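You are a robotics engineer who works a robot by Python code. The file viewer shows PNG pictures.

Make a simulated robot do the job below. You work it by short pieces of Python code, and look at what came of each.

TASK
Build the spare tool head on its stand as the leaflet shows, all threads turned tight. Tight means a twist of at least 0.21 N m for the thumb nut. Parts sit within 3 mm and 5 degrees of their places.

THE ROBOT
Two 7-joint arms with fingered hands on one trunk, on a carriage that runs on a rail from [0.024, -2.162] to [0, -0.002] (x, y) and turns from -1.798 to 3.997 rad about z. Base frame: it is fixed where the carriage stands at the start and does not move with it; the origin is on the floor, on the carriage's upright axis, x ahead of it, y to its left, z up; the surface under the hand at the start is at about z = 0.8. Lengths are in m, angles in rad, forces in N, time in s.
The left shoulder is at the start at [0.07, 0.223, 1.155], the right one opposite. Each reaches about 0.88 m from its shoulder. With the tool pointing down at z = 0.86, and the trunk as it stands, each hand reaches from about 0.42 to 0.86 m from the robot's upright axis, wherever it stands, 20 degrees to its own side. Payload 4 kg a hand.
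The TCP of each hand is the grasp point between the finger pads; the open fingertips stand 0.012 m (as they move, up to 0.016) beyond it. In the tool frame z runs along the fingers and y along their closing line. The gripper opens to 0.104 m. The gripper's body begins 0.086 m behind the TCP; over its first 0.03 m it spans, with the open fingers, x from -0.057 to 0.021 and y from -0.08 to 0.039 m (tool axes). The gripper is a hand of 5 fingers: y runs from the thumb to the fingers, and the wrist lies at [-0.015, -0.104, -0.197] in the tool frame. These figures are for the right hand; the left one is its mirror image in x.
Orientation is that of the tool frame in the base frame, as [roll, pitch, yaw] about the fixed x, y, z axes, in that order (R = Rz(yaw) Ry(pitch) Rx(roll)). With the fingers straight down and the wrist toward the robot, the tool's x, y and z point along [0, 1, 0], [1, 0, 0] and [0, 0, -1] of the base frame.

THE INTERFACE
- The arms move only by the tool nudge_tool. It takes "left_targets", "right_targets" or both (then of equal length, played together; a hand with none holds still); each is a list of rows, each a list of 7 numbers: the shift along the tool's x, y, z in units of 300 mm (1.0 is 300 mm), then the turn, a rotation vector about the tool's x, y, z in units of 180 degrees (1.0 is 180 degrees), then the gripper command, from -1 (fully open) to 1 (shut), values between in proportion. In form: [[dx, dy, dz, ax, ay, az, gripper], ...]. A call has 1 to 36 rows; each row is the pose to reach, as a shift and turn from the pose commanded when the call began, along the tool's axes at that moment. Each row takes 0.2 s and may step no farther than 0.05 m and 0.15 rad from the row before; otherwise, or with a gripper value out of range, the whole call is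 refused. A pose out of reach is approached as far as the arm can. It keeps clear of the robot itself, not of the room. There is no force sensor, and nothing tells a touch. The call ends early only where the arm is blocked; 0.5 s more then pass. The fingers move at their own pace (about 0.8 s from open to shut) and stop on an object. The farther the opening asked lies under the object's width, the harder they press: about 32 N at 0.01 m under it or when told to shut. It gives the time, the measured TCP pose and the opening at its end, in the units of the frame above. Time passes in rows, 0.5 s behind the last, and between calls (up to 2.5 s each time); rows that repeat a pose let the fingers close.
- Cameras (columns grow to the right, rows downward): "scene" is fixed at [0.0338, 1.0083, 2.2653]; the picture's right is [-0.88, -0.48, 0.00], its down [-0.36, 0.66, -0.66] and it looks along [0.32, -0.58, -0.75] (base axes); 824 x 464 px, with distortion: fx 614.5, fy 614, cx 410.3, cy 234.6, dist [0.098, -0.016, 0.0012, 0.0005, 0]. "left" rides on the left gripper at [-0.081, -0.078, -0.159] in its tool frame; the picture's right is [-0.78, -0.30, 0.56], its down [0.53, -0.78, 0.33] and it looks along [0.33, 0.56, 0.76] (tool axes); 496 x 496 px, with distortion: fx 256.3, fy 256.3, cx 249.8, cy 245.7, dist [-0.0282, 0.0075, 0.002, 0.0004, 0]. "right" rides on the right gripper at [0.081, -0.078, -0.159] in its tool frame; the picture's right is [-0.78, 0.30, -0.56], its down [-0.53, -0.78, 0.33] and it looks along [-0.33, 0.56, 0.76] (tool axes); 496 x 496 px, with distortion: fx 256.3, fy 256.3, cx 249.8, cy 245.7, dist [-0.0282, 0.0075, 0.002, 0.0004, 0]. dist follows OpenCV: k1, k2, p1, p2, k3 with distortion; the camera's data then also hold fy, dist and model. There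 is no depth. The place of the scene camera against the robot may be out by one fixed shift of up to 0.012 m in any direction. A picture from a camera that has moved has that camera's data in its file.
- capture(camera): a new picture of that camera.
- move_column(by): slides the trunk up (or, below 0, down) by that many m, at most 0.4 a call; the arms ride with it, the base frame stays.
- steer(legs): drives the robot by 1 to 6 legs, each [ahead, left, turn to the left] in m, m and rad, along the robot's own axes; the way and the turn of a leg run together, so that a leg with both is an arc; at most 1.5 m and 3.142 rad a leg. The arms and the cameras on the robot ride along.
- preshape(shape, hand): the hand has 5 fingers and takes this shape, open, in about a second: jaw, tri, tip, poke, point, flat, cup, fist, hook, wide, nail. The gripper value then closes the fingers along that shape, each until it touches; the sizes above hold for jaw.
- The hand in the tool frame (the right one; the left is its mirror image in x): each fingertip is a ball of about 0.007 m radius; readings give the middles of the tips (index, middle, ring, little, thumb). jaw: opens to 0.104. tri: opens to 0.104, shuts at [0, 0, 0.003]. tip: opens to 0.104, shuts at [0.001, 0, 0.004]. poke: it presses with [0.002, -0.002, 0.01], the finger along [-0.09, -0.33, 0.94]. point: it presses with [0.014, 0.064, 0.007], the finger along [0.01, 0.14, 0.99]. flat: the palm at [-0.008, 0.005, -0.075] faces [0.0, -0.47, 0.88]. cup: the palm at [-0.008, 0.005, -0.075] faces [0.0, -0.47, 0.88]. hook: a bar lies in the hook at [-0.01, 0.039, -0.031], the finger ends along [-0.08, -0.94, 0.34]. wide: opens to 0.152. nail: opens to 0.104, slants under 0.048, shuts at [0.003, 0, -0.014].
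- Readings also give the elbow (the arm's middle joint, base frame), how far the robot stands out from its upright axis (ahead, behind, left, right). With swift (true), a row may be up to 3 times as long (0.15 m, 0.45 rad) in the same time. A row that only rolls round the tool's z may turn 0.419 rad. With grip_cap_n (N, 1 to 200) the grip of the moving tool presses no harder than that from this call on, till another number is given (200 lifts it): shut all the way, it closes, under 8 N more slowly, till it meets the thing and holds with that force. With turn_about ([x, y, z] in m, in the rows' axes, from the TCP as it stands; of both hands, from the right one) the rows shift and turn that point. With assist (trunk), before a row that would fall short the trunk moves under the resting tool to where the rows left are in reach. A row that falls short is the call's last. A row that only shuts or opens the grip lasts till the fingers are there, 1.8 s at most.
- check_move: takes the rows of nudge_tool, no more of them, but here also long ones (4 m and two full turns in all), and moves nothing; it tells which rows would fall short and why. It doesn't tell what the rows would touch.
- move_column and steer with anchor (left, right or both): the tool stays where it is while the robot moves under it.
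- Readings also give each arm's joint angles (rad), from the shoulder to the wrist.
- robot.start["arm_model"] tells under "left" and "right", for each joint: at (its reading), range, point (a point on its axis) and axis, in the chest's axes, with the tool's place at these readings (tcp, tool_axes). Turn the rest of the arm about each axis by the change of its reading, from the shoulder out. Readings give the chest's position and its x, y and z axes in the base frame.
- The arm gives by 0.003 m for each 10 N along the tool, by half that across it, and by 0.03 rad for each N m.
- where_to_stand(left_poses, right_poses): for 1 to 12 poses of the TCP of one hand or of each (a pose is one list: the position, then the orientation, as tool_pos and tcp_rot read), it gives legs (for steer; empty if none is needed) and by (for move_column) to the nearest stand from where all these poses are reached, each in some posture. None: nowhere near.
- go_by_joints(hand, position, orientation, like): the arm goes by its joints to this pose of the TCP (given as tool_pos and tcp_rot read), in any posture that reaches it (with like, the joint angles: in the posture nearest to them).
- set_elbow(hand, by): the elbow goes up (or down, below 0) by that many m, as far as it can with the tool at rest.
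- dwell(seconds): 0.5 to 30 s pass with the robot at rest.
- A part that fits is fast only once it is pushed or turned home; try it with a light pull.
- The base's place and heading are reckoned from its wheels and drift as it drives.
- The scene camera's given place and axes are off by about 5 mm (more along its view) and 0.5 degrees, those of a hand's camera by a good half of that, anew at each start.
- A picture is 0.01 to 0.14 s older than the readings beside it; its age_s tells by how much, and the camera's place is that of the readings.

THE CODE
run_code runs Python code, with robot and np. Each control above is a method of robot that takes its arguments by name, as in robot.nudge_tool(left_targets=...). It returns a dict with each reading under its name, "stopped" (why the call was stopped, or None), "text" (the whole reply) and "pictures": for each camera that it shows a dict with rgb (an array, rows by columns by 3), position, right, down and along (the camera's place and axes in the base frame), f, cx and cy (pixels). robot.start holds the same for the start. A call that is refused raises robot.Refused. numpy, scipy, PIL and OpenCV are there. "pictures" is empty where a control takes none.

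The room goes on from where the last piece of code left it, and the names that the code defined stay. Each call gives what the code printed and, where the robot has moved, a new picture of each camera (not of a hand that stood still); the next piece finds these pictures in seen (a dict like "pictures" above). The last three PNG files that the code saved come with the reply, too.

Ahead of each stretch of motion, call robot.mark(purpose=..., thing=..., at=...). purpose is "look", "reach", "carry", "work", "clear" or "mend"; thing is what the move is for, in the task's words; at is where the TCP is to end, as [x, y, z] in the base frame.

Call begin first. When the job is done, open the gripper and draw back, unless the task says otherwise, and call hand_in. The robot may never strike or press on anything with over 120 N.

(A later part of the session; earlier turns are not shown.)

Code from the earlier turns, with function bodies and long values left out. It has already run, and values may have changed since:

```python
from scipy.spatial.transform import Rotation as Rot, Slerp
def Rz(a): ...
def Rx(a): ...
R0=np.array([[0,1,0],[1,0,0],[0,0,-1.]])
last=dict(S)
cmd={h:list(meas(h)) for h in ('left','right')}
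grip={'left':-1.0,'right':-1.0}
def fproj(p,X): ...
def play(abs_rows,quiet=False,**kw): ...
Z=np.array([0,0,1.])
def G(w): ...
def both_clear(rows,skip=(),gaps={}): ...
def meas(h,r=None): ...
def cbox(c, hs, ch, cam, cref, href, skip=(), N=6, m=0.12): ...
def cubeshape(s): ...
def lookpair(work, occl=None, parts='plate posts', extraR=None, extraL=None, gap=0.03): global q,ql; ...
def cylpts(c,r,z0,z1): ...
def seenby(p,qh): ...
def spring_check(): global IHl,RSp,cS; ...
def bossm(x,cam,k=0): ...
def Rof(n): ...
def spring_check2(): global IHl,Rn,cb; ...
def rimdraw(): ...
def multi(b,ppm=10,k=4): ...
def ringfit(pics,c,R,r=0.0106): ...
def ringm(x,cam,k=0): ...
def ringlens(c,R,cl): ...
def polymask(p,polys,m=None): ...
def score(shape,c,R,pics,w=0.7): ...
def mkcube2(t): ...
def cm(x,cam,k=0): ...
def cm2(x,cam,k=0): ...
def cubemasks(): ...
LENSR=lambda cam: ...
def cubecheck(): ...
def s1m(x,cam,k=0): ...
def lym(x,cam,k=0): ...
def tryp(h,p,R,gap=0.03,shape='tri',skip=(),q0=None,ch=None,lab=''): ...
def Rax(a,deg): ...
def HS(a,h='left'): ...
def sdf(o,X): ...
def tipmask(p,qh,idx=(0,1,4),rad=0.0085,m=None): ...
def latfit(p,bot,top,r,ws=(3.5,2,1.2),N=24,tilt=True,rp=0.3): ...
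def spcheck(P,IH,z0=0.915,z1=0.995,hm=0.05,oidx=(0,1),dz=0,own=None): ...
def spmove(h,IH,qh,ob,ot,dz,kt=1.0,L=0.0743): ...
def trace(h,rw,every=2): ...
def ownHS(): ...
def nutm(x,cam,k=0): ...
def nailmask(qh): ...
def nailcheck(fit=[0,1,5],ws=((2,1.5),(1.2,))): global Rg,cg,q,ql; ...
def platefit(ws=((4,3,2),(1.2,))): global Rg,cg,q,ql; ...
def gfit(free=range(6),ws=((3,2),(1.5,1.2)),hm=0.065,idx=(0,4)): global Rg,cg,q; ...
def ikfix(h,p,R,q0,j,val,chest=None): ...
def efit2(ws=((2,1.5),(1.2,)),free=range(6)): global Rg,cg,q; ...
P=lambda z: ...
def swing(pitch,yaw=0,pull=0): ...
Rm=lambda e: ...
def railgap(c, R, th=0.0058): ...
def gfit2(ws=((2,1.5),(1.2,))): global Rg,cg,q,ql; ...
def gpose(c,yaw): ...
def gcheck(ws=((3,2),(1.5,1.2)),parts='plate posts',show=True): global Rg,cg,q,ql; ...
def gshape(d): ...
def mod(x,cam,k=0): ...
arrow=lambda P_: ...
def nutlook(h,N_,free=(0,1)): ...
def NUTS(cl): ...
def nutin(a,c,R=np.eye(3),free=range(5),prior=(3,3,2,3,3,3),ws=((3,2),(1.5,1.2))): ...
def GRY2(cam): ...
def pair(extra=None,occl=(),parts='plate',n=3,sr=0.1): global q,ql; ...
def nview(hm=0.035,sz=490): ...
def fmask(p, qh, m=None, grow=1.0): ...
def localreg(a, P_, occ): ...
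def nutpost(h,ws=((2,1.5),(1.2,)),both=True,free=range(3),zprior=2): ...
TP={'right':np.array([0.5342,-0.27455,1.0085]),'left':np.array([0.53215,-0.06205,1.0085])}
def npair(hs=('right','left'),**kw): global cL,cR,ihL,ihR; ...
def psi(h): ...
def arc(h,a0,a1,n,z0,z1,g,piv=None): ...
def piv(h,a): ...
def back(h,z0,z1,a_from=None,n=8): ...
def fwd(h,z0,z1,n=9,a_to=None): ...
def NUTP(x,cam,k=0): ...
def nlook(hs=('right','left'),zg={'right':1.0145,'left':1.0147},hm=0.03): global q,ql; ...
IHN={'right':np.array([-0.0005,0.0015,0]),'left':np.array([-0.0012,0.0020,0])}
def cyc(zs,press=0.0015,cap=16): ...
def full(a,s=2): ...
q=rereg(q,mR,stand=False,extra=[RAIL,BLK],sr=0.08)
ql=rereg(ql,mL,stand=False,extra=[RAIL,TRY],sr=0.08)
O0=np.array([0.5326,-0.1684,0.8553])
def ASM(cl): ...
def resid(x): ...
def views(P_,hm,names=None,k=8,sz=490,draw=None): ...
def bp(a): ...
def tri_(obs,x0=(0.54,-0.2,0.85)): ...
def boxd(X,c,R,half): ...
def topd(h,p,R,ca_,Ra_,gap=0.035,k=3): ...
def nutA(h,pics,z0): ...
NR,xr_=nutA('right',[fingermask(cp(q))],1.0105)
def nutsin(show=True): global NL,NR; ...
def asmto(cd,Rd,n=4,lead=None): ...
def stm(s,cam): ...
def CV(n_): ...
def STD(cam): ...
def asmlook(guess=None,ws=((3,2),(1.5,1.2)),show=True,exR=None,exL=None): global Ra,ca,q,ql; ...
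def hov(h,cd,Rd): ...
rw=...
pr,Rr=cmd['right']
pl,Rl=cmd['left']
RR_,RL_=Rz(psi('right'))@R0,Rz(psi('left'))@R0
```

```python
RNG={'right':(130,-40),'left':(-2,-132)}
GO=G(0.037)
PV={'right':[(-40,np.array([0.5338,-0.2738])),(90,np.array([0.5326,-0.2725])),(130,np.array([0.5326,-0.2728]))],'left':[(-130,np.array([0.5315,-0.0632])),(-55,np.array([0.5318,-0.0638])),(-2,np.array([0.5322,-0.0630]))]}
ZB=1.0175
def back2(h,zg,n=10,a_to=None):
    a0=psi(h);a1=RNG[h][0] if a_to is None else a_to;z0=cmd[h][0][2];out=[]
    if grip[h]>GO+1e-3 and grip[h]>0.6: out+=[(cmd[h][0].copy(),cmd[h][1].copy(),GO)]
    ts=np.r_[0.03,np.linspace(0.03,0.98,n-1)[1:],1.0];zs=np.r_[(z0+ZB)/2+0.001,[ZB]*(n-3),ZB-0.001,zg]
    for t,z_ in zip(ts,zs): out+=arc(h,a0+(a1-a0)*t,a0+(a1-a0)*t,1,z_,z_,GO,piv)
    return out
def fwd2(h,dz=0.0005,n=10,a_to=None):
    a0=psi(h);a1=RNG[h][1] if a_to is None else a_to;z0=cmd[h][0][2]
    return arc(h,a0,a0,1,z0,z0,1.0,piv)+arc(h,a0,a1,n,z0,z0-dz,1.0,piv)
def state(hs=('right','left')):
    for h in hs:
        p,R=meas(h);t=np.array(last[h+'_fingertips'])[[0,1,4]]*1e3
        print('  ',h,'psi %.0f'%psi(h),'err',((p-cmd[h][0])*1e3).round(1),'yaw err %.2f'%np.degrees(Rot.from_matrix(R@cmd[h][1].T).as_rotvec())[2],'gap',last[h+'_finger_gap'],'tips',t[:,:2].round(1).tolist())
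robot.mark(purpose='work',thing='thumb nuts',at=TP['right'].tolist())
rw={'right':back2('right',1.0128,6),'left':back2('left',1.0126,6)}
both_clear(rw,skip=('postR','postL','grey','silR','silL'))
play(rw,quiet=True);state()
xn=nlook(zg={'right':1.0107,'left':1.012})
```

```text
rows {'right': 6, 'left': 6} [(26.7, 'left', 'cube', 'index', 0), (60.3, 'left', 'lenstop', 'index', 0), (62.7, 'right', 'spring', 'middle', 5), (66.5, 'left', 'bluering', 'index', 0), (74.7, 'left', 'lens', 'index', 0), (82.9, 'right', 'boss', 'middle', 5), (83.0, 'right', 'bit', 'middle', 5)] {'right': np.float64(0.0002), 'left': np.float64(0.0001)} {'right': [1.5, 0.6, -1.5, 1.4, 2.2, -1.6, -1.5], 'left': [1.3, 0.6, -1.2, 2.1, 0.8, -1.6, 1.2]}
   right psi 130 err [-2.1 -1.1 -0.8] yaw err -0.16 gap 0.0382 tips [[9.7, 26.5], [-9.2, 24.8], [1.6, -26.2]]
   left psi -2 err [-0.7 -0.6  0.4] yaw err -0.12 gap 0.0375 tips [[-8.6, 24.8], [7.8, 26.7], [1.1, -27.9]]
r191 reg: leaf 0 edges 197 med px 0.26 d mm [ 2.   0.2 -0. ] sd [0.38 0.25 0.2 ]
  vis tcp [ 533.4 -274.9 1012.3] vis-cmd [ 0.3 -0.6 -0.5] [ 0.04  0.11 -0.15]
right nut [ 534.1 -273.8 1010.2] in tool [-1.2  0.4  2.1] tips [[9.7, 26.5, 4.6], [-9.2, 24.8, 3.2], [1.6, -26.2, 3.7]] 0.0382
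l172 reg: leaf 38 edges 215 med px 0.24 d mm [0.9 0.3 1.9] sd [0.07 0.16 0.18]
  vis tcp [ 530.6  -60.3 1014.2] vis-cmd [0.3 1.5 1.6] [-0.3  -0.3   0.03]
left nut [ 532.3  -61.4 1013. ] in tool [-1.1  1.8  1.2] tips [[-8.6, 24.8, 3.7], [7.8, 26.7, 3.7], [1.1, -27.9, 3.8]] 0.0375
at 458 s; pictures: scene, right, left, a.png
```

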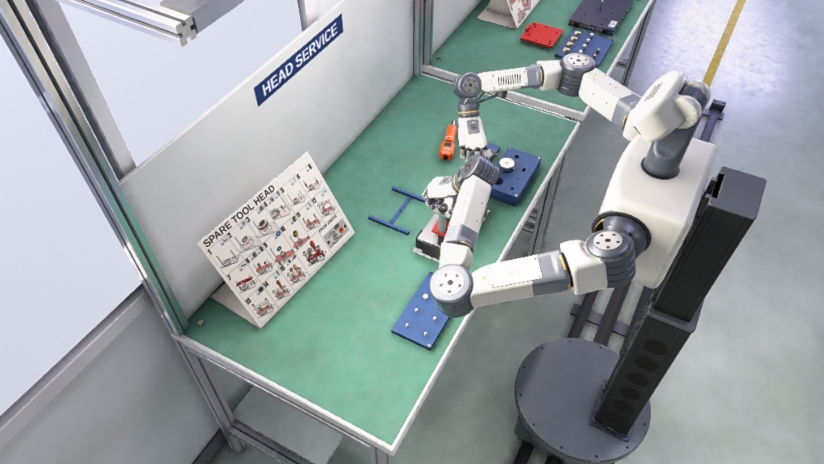

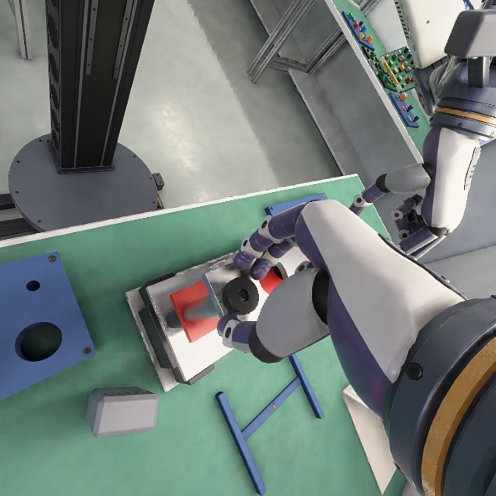

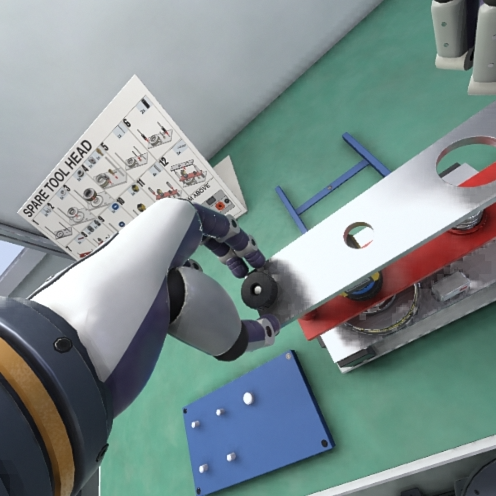

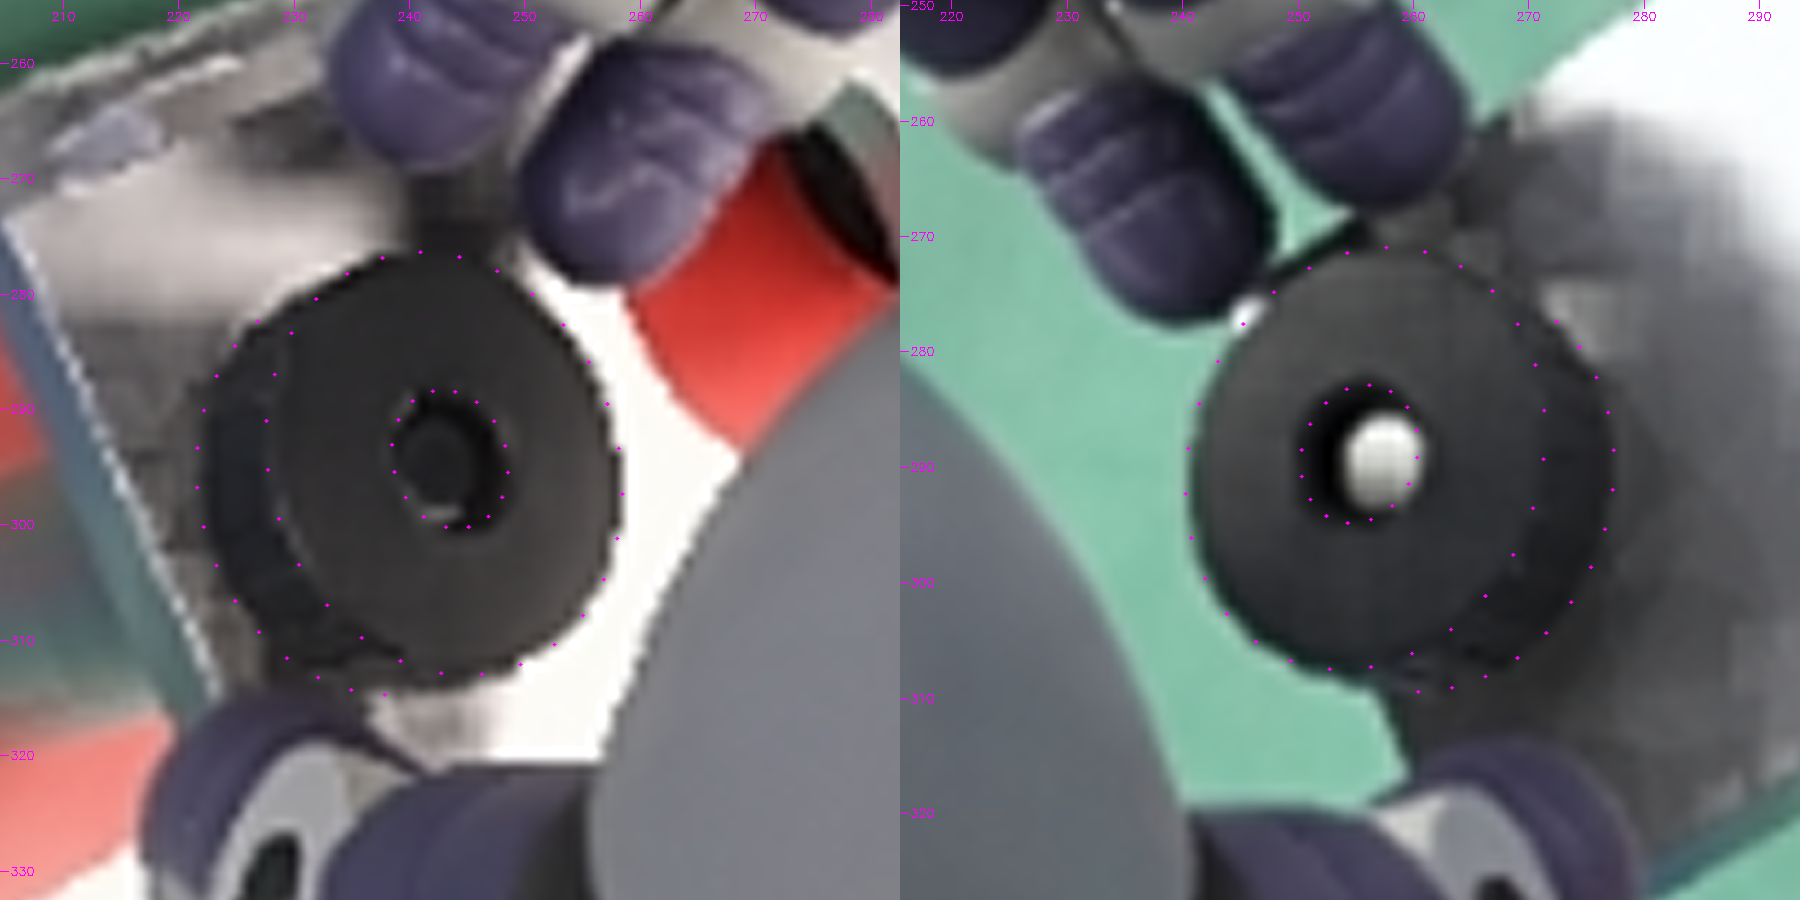

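```python
play({h:fwd2(h) for h in('right','left')},grip_cap_n=18,quiet=True);state()
xn=nlook(zg={'right':1.010,'left':1.0115})
```

```text
right psi -40 err [-0.2 -2.5 -0.1] yaw err 0.06 gap 0.0194 tips [[8.8, 16.8], [-8.5, 17.1], [1.9, -17.8]]
   left psi -132 err [-1.5 -3.3 -0.3] yaw err -0.36 gap 0.0156 tips [[-11.2, 15.8], [9.9, 13.8], [1.7, -18.5]]
r192 reg: leaf 0 edges 206 med px 0.19 d mm [2.2 0.9 0.5] sd [0.09 0.13 0.17]
  vis tcp [ 532.7 -272.7 1012.7] vis-cmd [-0.3 -0.2  0.4] [ 0.22  0.14 -0.25]
right nut [ 535.  -274.5 1011.4] in tool [0.1 2.9 1.3] tips [[8.8, 16.8, 4.0], [-8.5, 17.1, 4.2], [1.9, -17.8, 3.2]] 0.0194
l173 reg: leaf 0 edges 165 med px 0.19 d mm [ 2.  -0.8 -2.8] sd [0.28 0.27 0.42]
  vis tcp [ 534.2  -63.2 1010.4] vis-cmd [ 0.5 -0.7 -1.7] [-0.69 -0.16 -0.37]
left nut [ 532.   -63.1 1009.8] in tool [-1.7  1.3  0.6] tips [[-11.2, 15.8, 5.0], [9.9, 13.8, 3.6], [1.7, -18.5, 2.6]] 0.0156
at 462 s; pictures: scene, right, left, a.png
```

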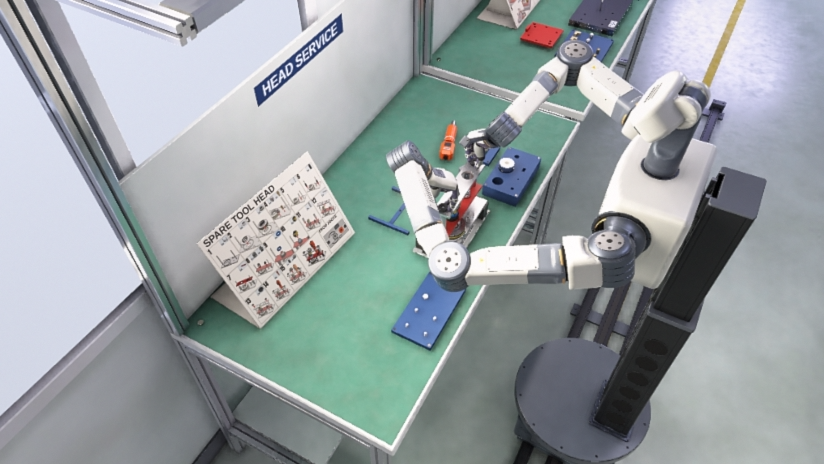

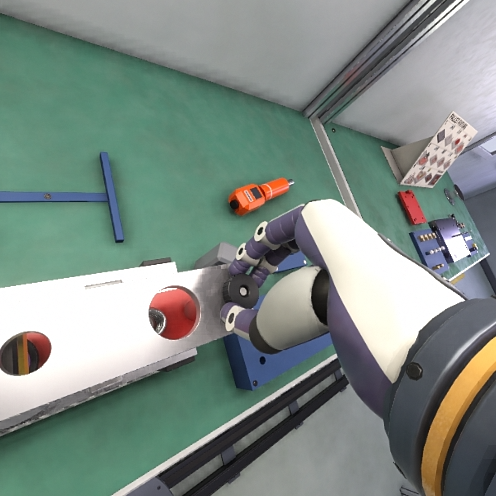

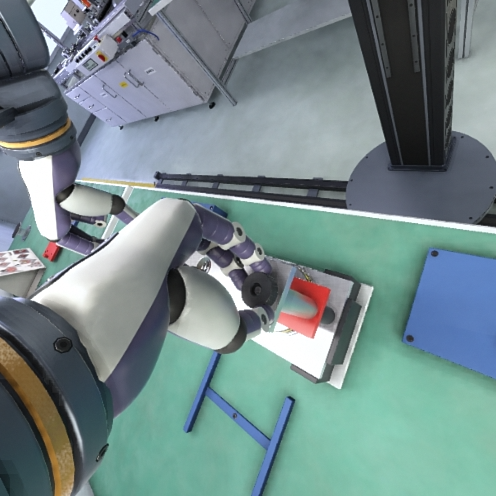

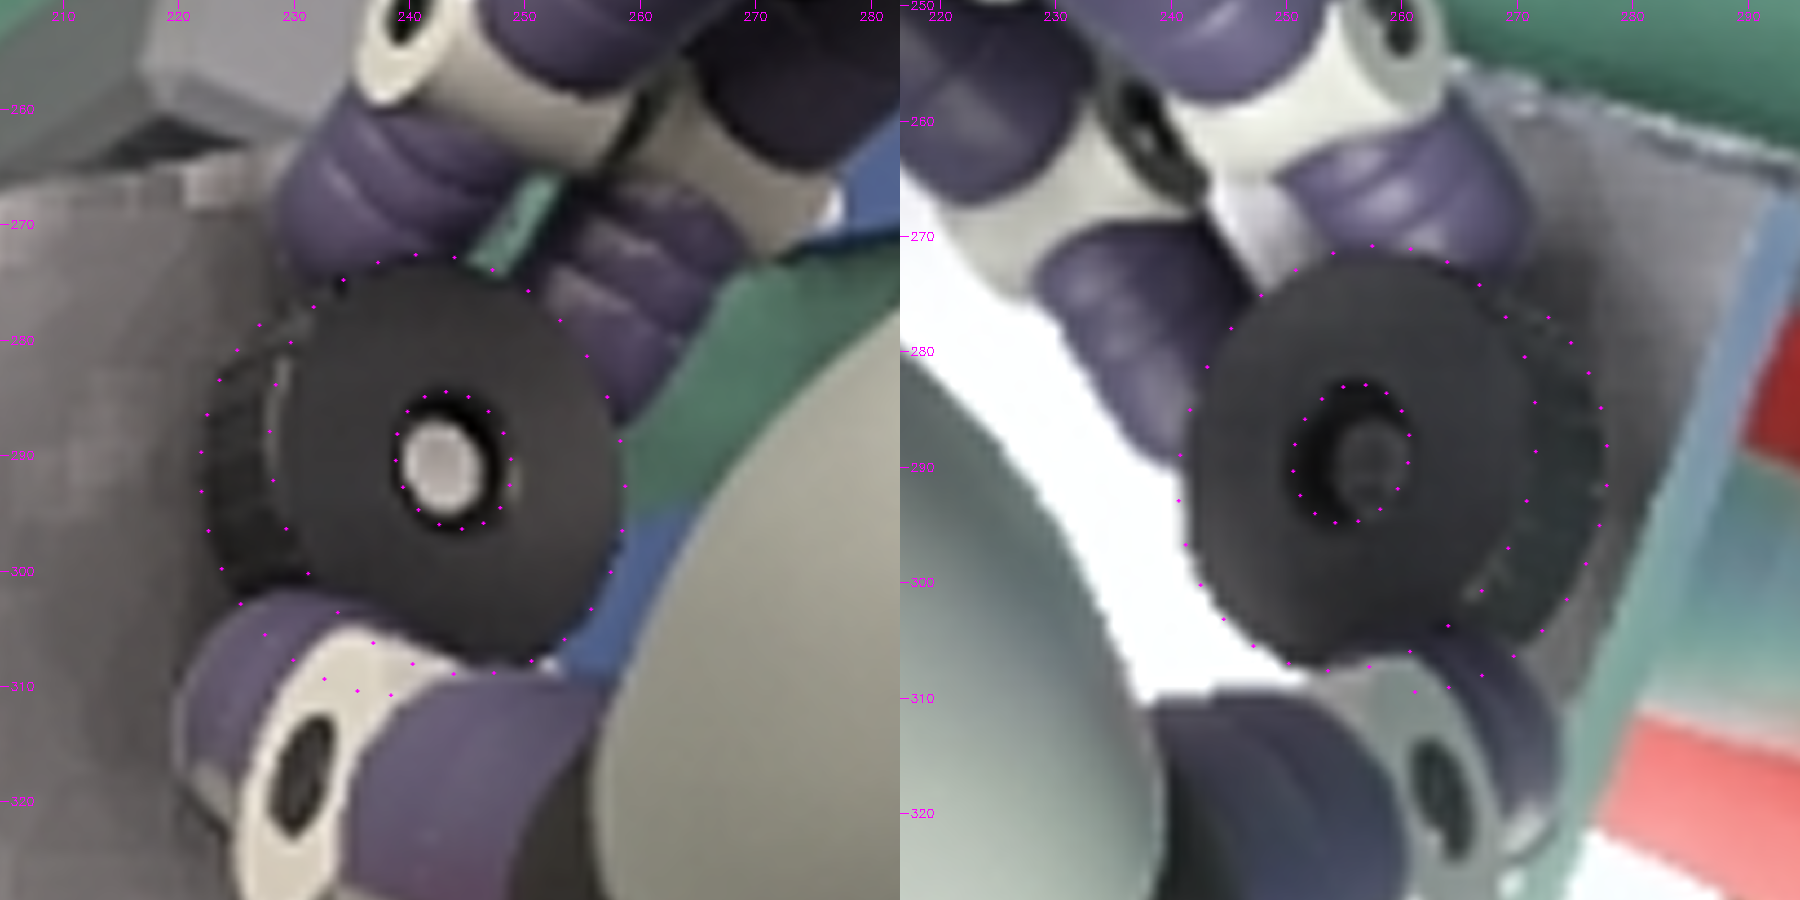

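```python
def centred(h,tol=0.004):
    a=q if h=='right' else ql;v,Rv=a['vt'];ih=Rv.T@(xn[h]/1e3-v)
    # independent test: the nut's dark top must really be at the fitted place
    W=xn[h]/1e3+np.array([[np.cos(t),np.sin(t),0] for t in np.linspace(0,6.28,12)])*0.009;uv=fproj(a,W).astype(int)
    px=np.array(a['rgb'])[uv[:,1],uv[:,0]].astype(float);dark=(px.mean(1)<115)&(px.max(1)-px.min(1)<25)
    return np.abs(ih[:2]-IHN[h][:2]).max()<tol and dark.mean()>0.8
def stroke(zg,hs=('right','left'),cap=18,guess=None,look_end=False):
    global xn
    play({h:back2(h,zg[h]) for h in hs},quiet=True)
    xn=nlook(hs,zg=guess or {'right':1.0095,'left':1.012})
    if not all(centred(h) for h in hs): print('NOT CENTRED');return False
    play({h:fwd2(h) for h in hs},grip_cap_n=cap,quiet=True);state(hs)
    if look_end: xn=nlook(hs,zg=guess or {'right':1.0095,'left':1.011})
    return True
stroke({'right':1.0122,'left':1.0122},look_end=True)
```

```text
r193 reg: leaf 0 edges 193 med px 0.23 d mm [ 1.8  0.5 -0.3] sd [0.34 0.24 0.19]
  vis tcp [ 534.7 -274.3 1012.4] vis-cmd [ 1.5 -0.1  0.2] [ 0.19 -0.02 -0.02]
right nut [ 534.3 -273.9 1009.9] in tool [0.  0.6 2.6] tips [[8.9, 25.4, 3.8], [-9.2, 26.6, 4.2], [0.0, -26.2, 3.2]] 0.0382
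l174 reg: leaf 38 edges 215 med px 0.2 d mm [1.7 0.3 2. ] sd [0.07 0.14 0.18]
  vis tcp [ 529.7  -60.4 1013.4] vis-cmd [-0.6  1.3  1.2] [-0.06  0.12 -0.08]
left nut [ 532.2  -61.3 1012.9] in tool [-0.8  2.6  0.4] tips [[-8.6, 25.5, 3.8], [8.8, 26.3, 4.1], [-0.4, -25.6, 2.9]] 0.0373
   right psi -40 err [-0.3 -4.1 -0. ] yaw err 0.00 gap 0.0189 tips [[9.4, 15.6], [-10.3, 15.0], [-1.1, -19.2]]
   left psi -132 err [-1.1 -2.3 -0.7] yaw err -0.42 gap 0.0188 tips [[-10.0, 16.7], [8.2, 16.1], [-0.3, -18.1]]
r194 reg: leaf 0 edges 203 med px 0.21 d mm [2.6 2.4 0.7] sd [0.09 0.13 0.17]
  vis tcp [ 533.7 -273.7 1012.6] vis-cmd [ 0.7 -1.3  0.9] [ 0.28  0.23 -0.18]
right nut [ 534.4 -274.8 1010. ] in tool [-0.3  1.3  2.5] tips [[9.4, 15.6, 3.6], [-10.3, 15.0, 3.7], [-1.1, -19.2, 2.0]] 0.0189
l175 reg: leaf 0 edges 162 med px 0.19 d mm [ 1.1  0.2 -2.4] sd [0.27 0.27 0.38]
  vis tcp [ 534.6  -63.  1009.1] vis-cmd [ 0.9 -0.5 -2.6] [-0.43  0.2  -0.38]
left nut [ 531.9  -63.8 1008.8] in tool [-1.5  2.4  0.4] tips [[-10.0, 16.7, 2.8], [8.2, 16.1, 2.7], [-0.3, -18.1, 2.8]] 0.0188
at 469 s; pictures: scene, a.png
```

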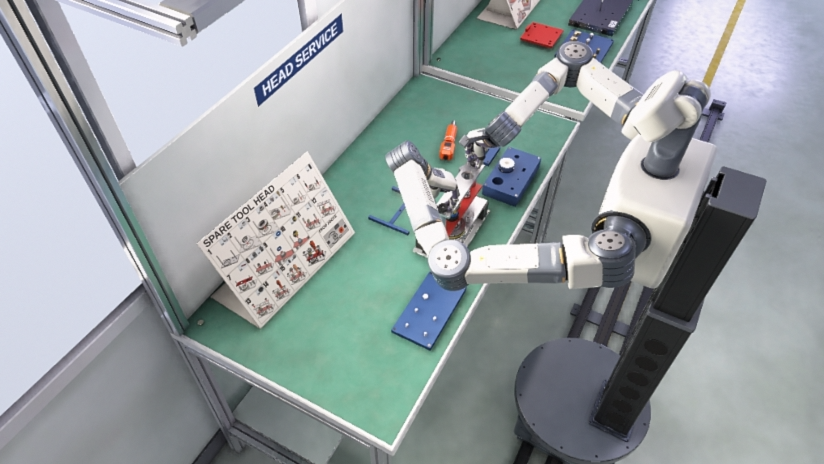

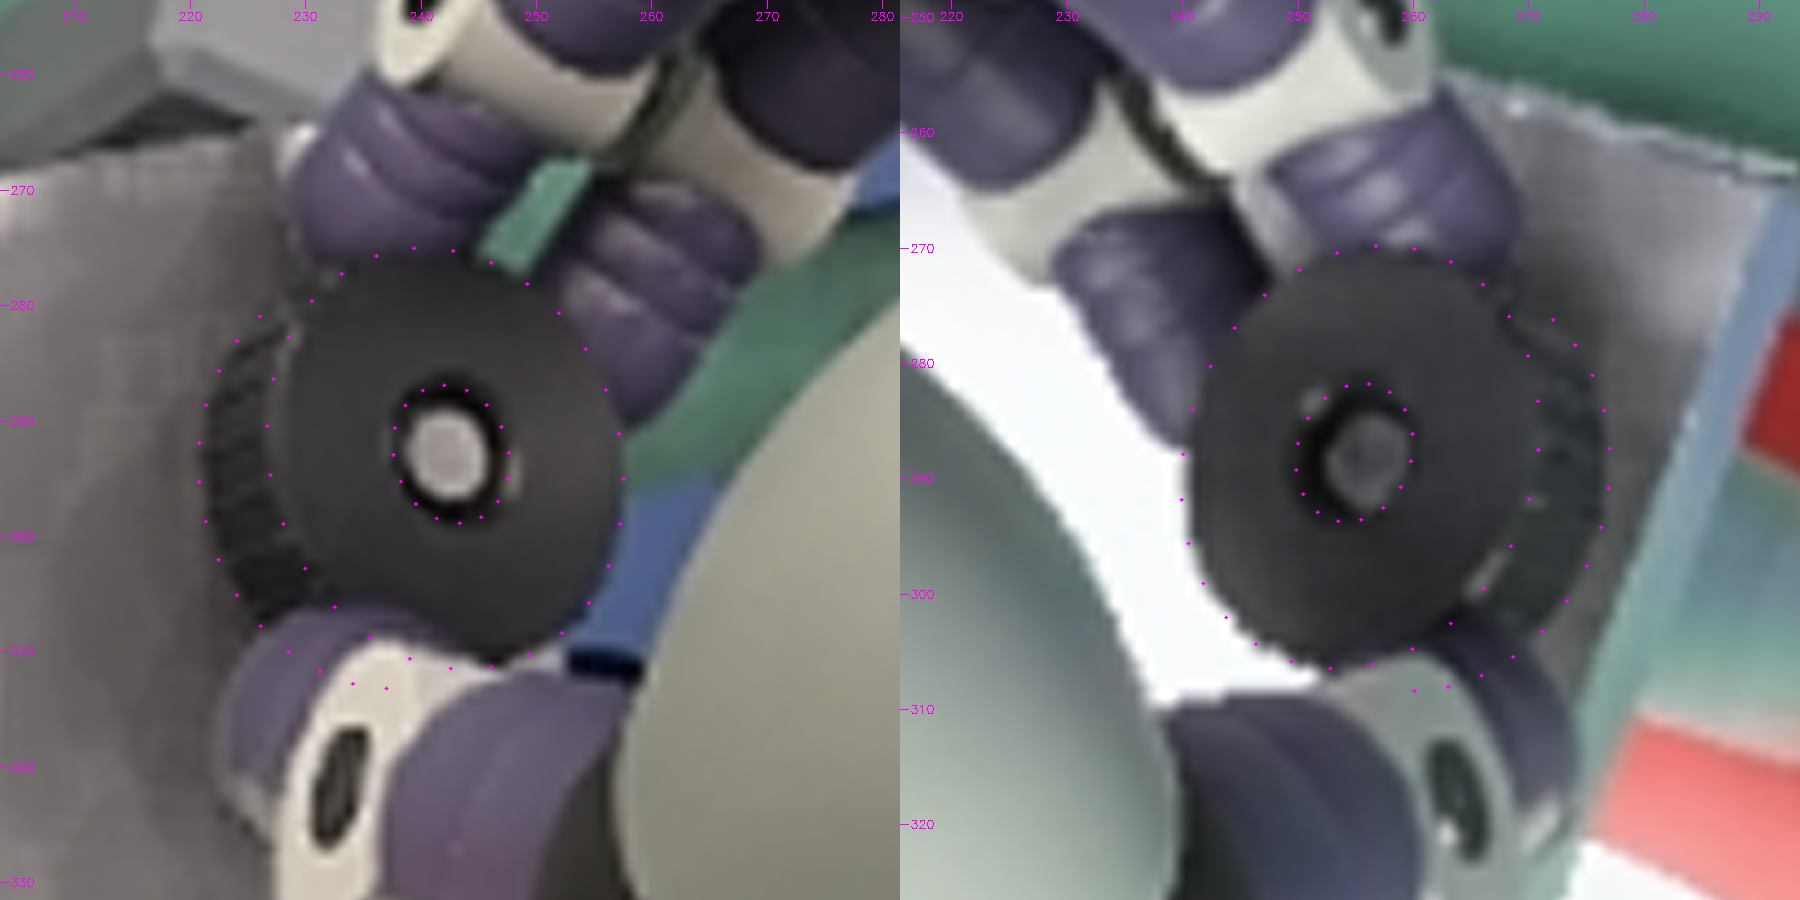

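```python
def twist(h):
    t=np.array(last[h+'_fingertips'])*1e3;p,R=meas(h)
    return (t[0,0]+t[1,0])/2-t[4,0],np.degrees(Rot.from_matrix(R@cmd[h][1].T).as_rotvec())[2]
def stroke3(zg,hs=('right','left'),cap=18,parts=3,swing=True,lim=3.5):
    global xn
    if swing:
        play({h:back2(h,zg[h]) for h in hs},quiet=True)
        xn=nlook(hs,zg={'right':1.009,'left':1.011})
        if not all(centred(h) for h in hs): print('NOT CENTRED');return None
    live=list(hs);a0={h:psi(h) for h in hs}
    for k in range(1,parts+1):
        rw={}
        for h in live:
            a1=a0[h]+(RNG[h][1]-a0[h])*k/parts;r_=fwd2(h,0.0002 if h=='right' else 0,4,a1);rw[h]=r_ if k==1 else r_[1:]
        play(rw,grip_cap_n=cap,quiet=True);state(live)
        for h in list(live):
            tw=twist(h);print('     twist',h,np.round(tw,2))
            if tw[0]>lim or tw[1]>0.9: live.remove(h)
        if not live: break
    xn=nlook(hs,zg={'right':1.009,'left':1.010});return live
print(stroke3({'right':1.0116,'left':1.012}))
```

```text
r195 reg: leaf 0 edges 199 med px 0.24 d mm [ 2.1  0.2 -1. ] sd [0.29 0.23 0.19]
  vis tcp [ 533.9 -276.2 1012. ] vis-cmd [ 0.7 -1.9  0.4] [0.01 0.13 0.1 ]
right nut [ 534.4 -274.3 1009.8] in tool [-1.6  1.1  2.2] tips [[9.1, 25.0, 4.4], [-9.6, 26.3, 3.7], [-0.1, -27.0, 2.1]] 0.036
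l176 reg: leaf 38 edges 221 med px 0.2 d mm [0.1 0.7 1.5] sd [0.07 0.14 0.17]
  vis tcp [ 530.5  -60.9 1012.7] vis-cmd [0.3 0.8 0.7] [-0.23 -0.26 -0.16]
left nut [ 532.3  -61.2 1011.9] in tool [-0.2  1.8  0.8] tips [[-9.7, 27.0, 3.7], [7.7, 25.6, 3.7], [0.6, -26.7, 3.1]] 0.0379
   right psi 73 err [-2.9 -0.8 -0.1] yaw err 0.63 gap 0.0186 tips [[8.7, 10.9], [-7.3, 18.1], [-4.3, -18.9]]
   left psi -45 err [ 0.3 -0.2 -1.9] yaw err -0.17 gap 0.0194 tips [[-9.8, 17.4], [10.1, 16.2], [0.4, -18.0]]
     twist right [5.   0.63]
     twist left [-0.25 -0.17]
   left psi -89 err [-1.1 -1.3 -0.6] yaw err -0.32 gap 0.0194 tips [[-9.3, 17.1], [10.1, 16.2], [0.7, -17.5]]
     twist left [-0.3  -0.32]
   left psi -132 err [-0.7 -2.1  0.2] yaw err -0.24 gap 0.0202 tips [[-8.4, 18.3], [10.1, 16.2], [1.3, -17.5]]
     twist left [-0.45 -0.24]
r196 reg: leaf 68 edges 215 med px 0.13 d mm [-0.2  0.9 -0.8] sd [0.1  0.13 0.11]
  vis tcp [ 527.1 -269.9 1011.9] vis-cmd [-4.7  4.1  0.5] [0.23 0.07 0.05]
right nut [ 534.4 -274.5 1010.8] in tool [-8.2 -2.4  1. ] tips [[8.2, 6.4, 3.4], [-7.9, 15.1, 4.4], [9.8, -2.4, -1.3]] 0.0093
l177 reg: leaf 0 edges 164 med px 0.21 d mm [-0.5 -0.7 -1.5] sd [0.27 0.22 0.33]
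  vis tcp [ 534.   -63.2 1010. ] vis-cmd [ 0.2 -0.7 -2. ] [-0.24  0.3  -0.1 ]
left nut [ 533.3  -61.9 1010.8] in tool [-1.4 -0.5 -0.7] tips [[-8.4, 18.3, 3.3], [10.1, 16.2, 3.0], [1.3, -17.5, 2.8]] 0.0202
['left']
at 478 s; pictures: scene, right, a.png
```

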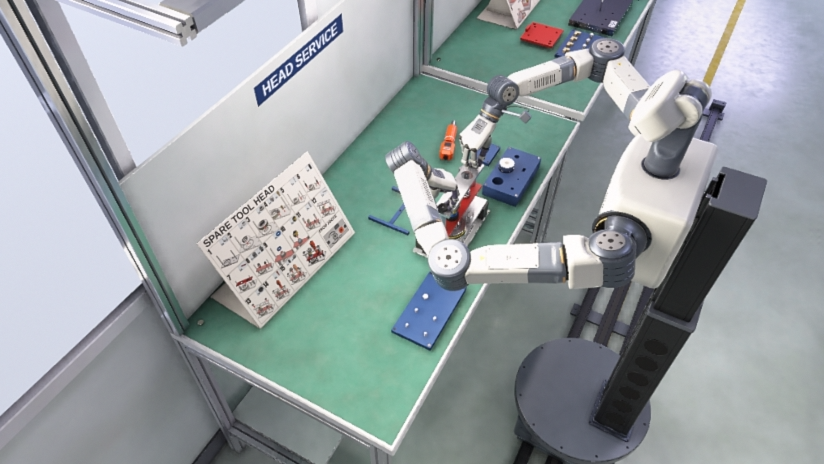

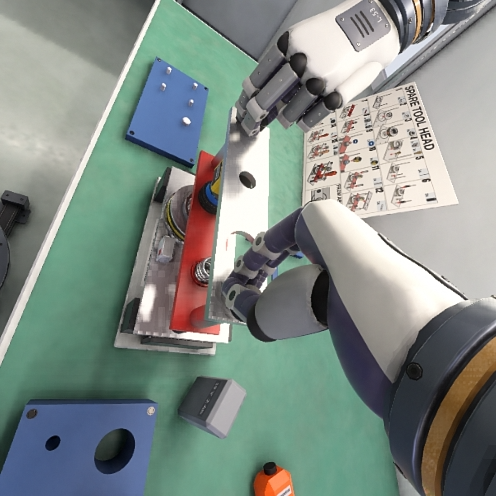

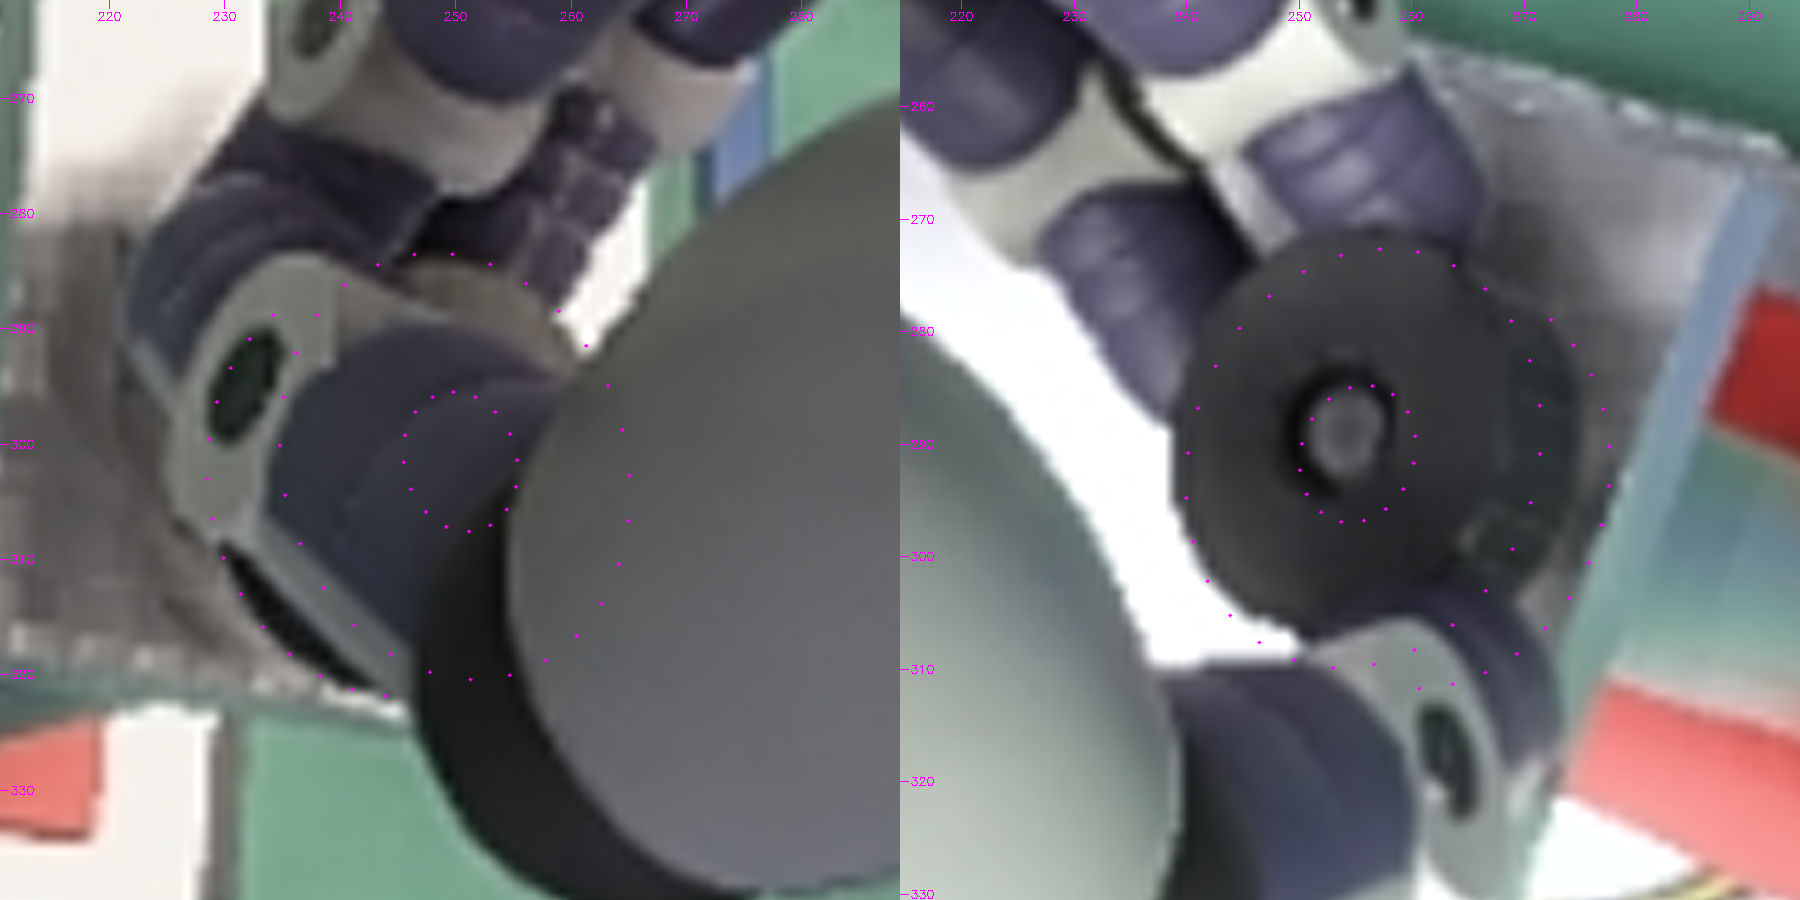

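```python
pr,Rr=cmd['right'];p1=pr+[-0.004,0.0045,0.0005]
robot.mark(purpose='mend',thing='thumb nut (right)',at=p1.tolist())
play({'right':[(p1,Rr,G(0.012)),(p1,Rr,G(0.042)),(p1+Z*0.003,Rr,G(0.042)),(pr+Z*0.004,Rr,G(0.04))]},quiet=True);state()
asmlook((O0,np.eye(3)),ws=((3,2),(1.5,1.2)));nutsin()
```

```text
right psi 73 err [-2.5 -0.6  0.5] yaw err 0.29 gap 0.0389 tips [[8.9, 25.6], [-9.4, 26.3], [-0.2, -26.3]]
   left psi -132 err [-0.2 -2.3 -0. ] yaw err -0.59 gap 0.0203 tips [[-8.4, 18.3], [10.1, 16.2], [1.3, -17.5]]
r197 reg: leaf 67 edges 99 med px 0.07 d mm [ 0.9  1.3 -0.1] sd [0.26 0.22 0.39]
  vis tcp [ 530.1 -275.  1015.3] vis-cmd [-1.7 -1.  -0.1] [-0.08 -0.03  0.05]
l178 reg: leaf 0 edges 213 med px 0.22 d mm [0.3 0.6 2.6] sd [0.38 0.33 0.28]
  vis tcp [ 533.9  -61.6 1012.8] vis-cmd [0.2 0.9 0.8] [-0.11  0.22 -0.5 ]
fit [ 531.1  -168.82  856.47    0.04    0.02    0.  ] 
 sd [0.07 0.06 0.08 0.03 0.04 0.02] n [363, 93] med px 0.26
rotvec [ 0.06  0.72 -0.01]
FL [-1.6 -0.4  1.9] FR [-1.6 -0.4  1.7] BL [-1.6 -0.4  0.4] BR [-1.6 -0.4  0.1] 
right nut [ 535.  -274.5 1010.9] vs head model [-0.8 -0.1 -1. ] in tool [-4.6  1.8  4.4] tips [[8.9, 25.6, 4.0], [-9.4, 26.3, 4.1], [-0.2, -26.3, 2.8]]
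left nut [ 532.2  -63.7 1012.2] vs head model [-1.4 -1.3 -1.5] in tool [0.2 2.7 0.6] tips [[-8.4, 18.3, 3.3], [10.1, 16.2, 3.0], [1.3, -17.5, 2.8]]
at 480 s; pictures: scene, right, a.png, b.png
```

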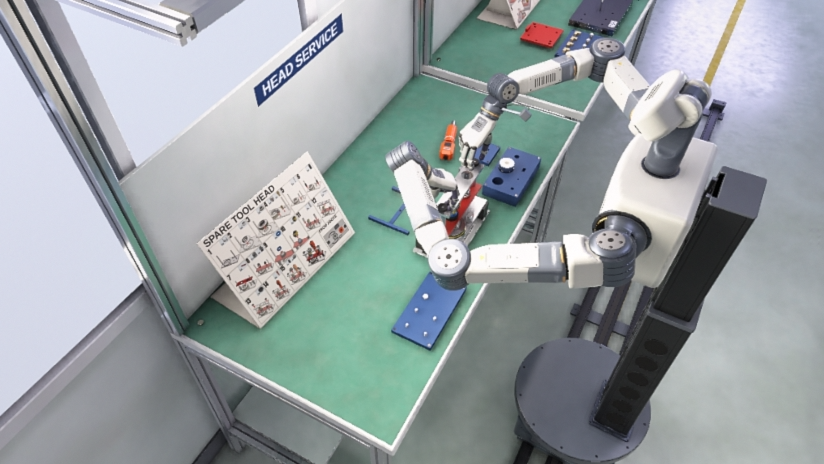

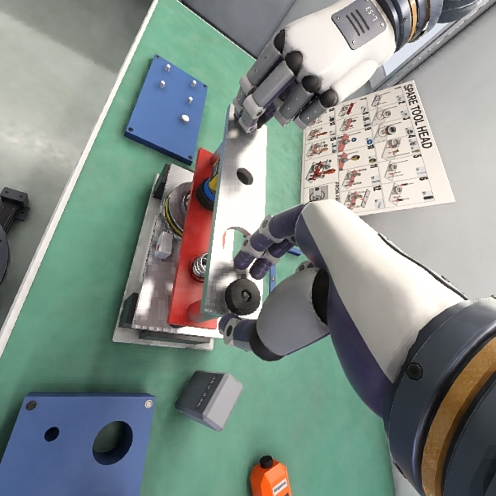

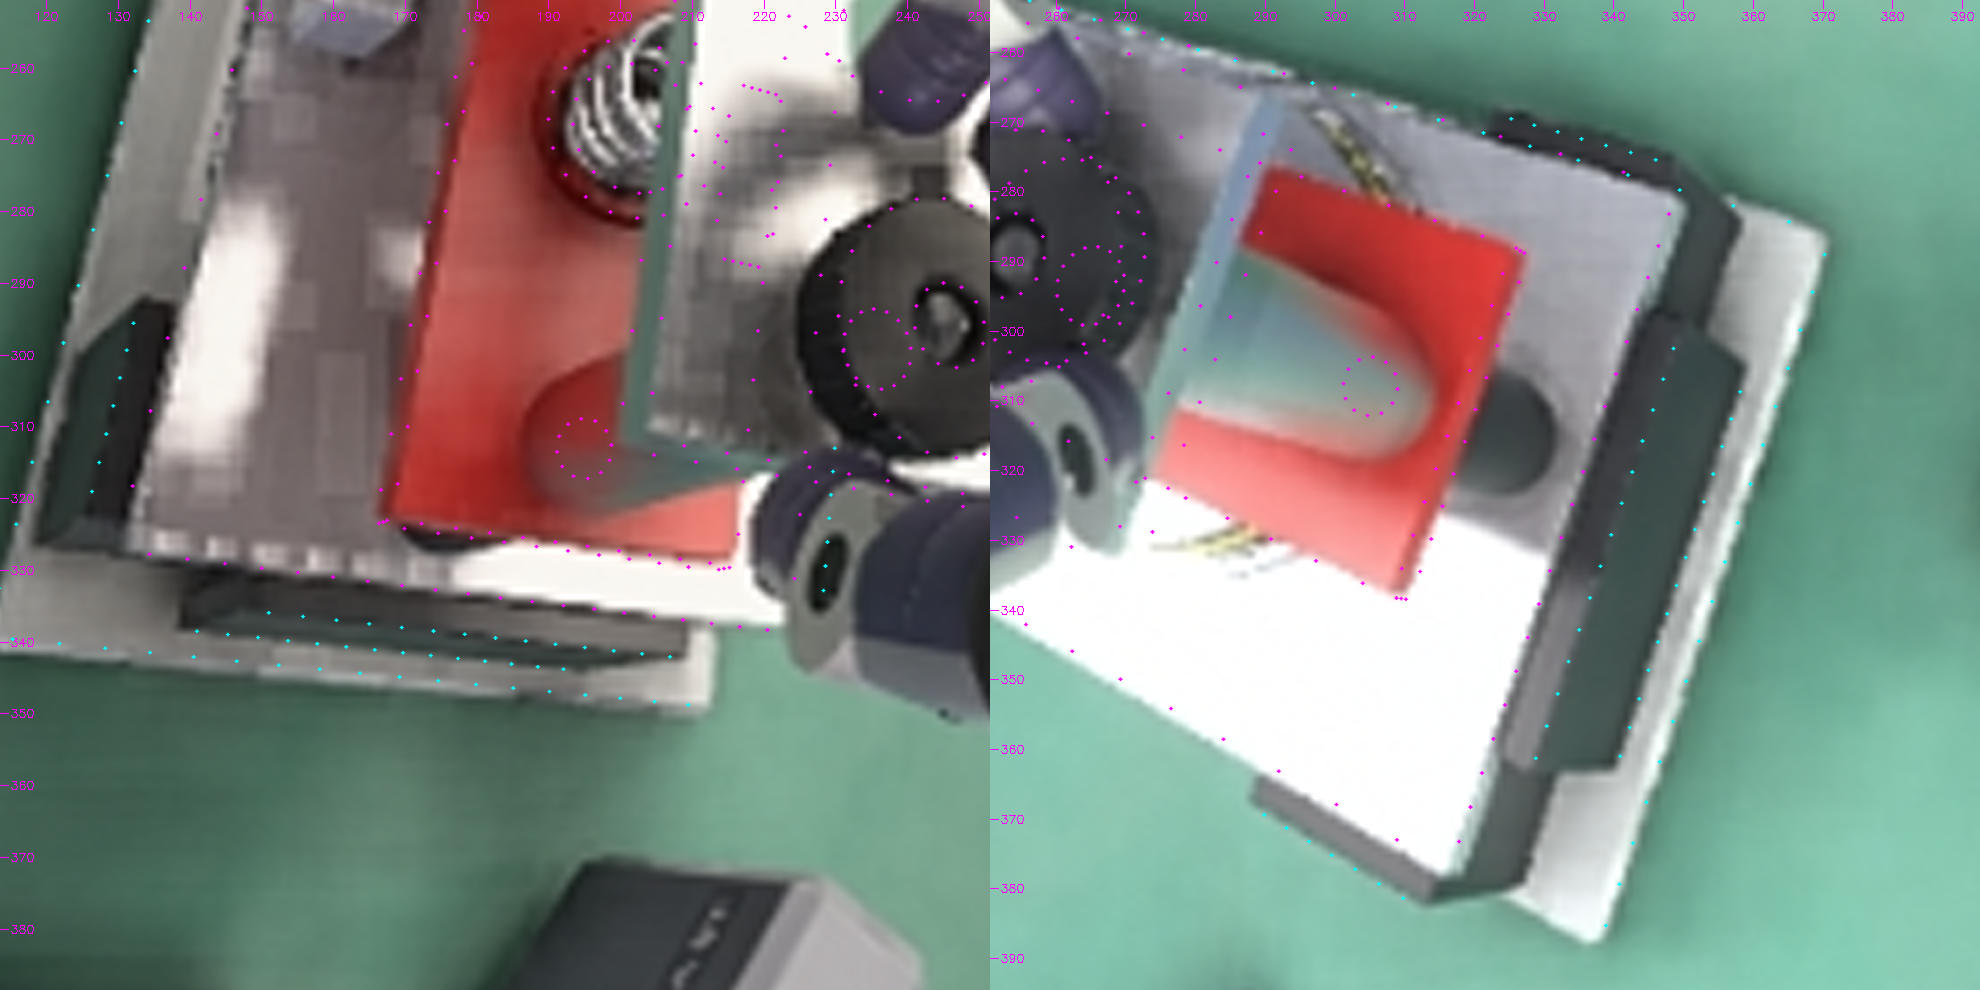

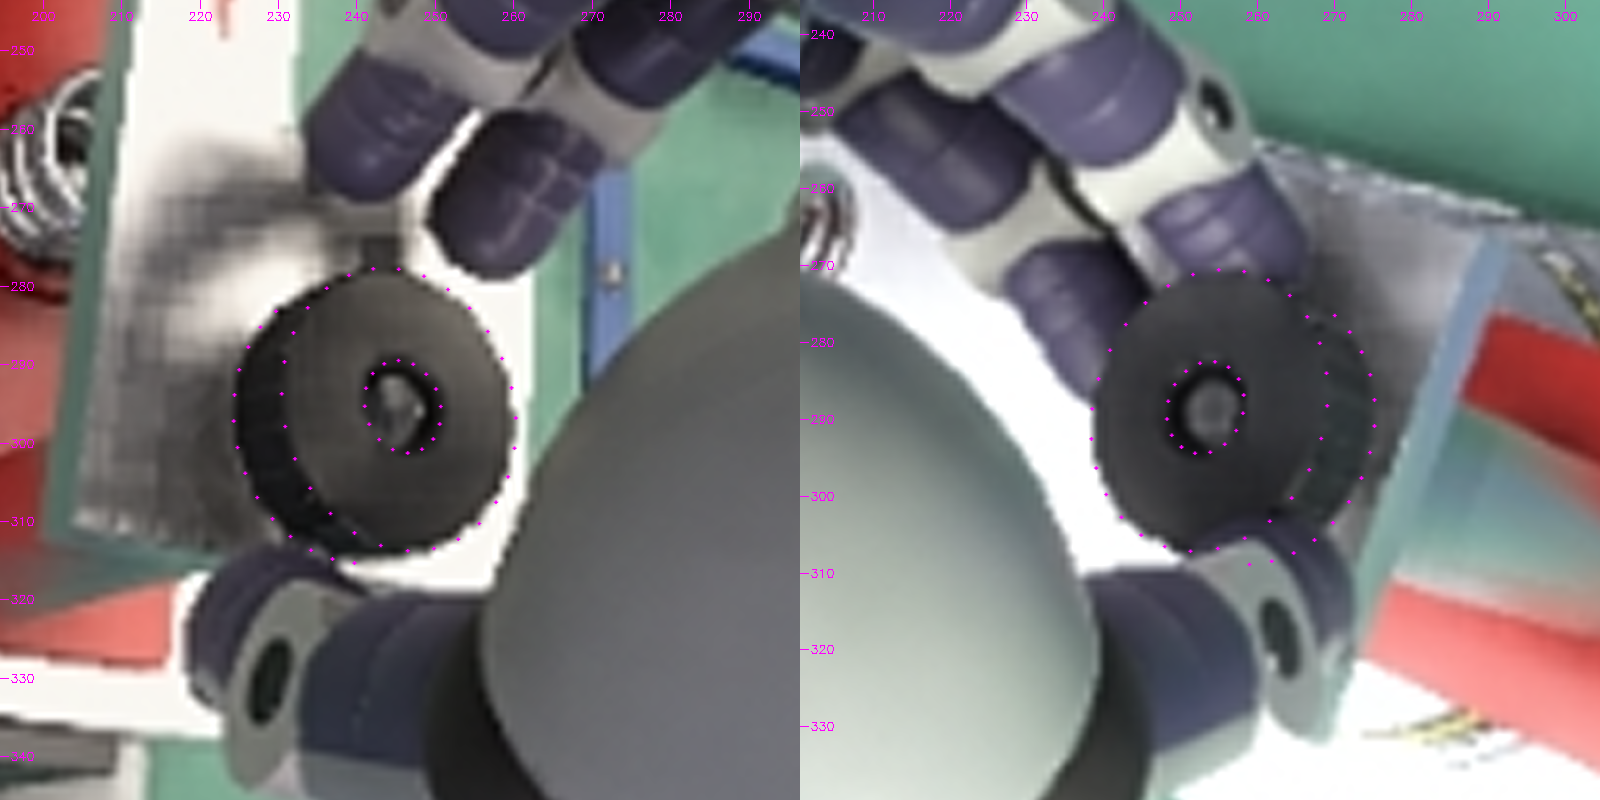

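```python
v,Rv=q['vt'];p,R=cmd['right'];tgt=NR-Rv@[-0.0002,0.001,0.0008];d_=tgt-v;print(d_*1e3)
d_=d_*[0.8,0.8,1]
robot.mark(purpose='work',thing='thumb nut (right)',at=(p+d_).tolist())
play({'right':[(p+d_*[1,1,0.3],R,G(0.038)),(p+d_,R,G(0.036))]},quiet=True);state(('right',))
asmlook((O0,np.eye(3)),ws=((3,2),(1.5,1.2)),show=False);nutsin()
```

```text
[ 4.4418 -0.4893 -3.6422]
   right psi 73 err [-0.2 -0.5  1.3] yaw err 0.29 gap 0.0373 tips [[7.9, 24.8], [-9.1, 25.2], [-0.2, -26.3]]
r198 reg: leaf 68 edges 105 med px 0.08 d mm [1.1 0.2 0.1] sd [0.23 0.21 0.35]
  vis tcp [ 535.5 -274.7 1012.5] vis-cmd [ 0.1 -0.4  0.7] [-0.11  0.01  0.09]
l179 reg: leaf 0 edges 208 med px 0.19 d mm [ 0.8  1.  -0.1] sd [0.31 0.3  0.37]
  vis tcp [ 534.6  -62.1 1010.5] vis-cmd [ 0.9  0.4 -1.5] [-0.26  0.03 -0.57]
fit [ 531.46 -168.69  856.14   -0.02    0.04   -0.02] 
 sd [0.07 0.06 0.07 0.03 0.03 0.02] n [356, 92] med px 0.22
rotvec [-0.04  0.72 -0.12]
FL [-1.  -0.2  1.4] FR [-1.5 -0.2  1.5] BL [-1.  -0.4 -0.1] BR [-1.5 -0.4  0. ] 
right nut [ 535.2 -274.3 1010.6] vs head model [-0.7 -0.2 -1.1] in tool [0.4 0.3 1.8] tips [[7.9, 24.8, 4.1], [-9.1, 25.2, 4.5], [-0.2, -26.3, 2.8]]
left nut [ 532.8  -62.3 1011.5] vs head model [-1.4 -0.3 -1.7] in tool [-1.2  1.4 -1. ] tips [[-9.2, 17.2, 4.3], [9.3, 16.5, 2.8], [1.3, -17.5, 2.8]]
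at 481 s; pictures: scene, right, b.png
```

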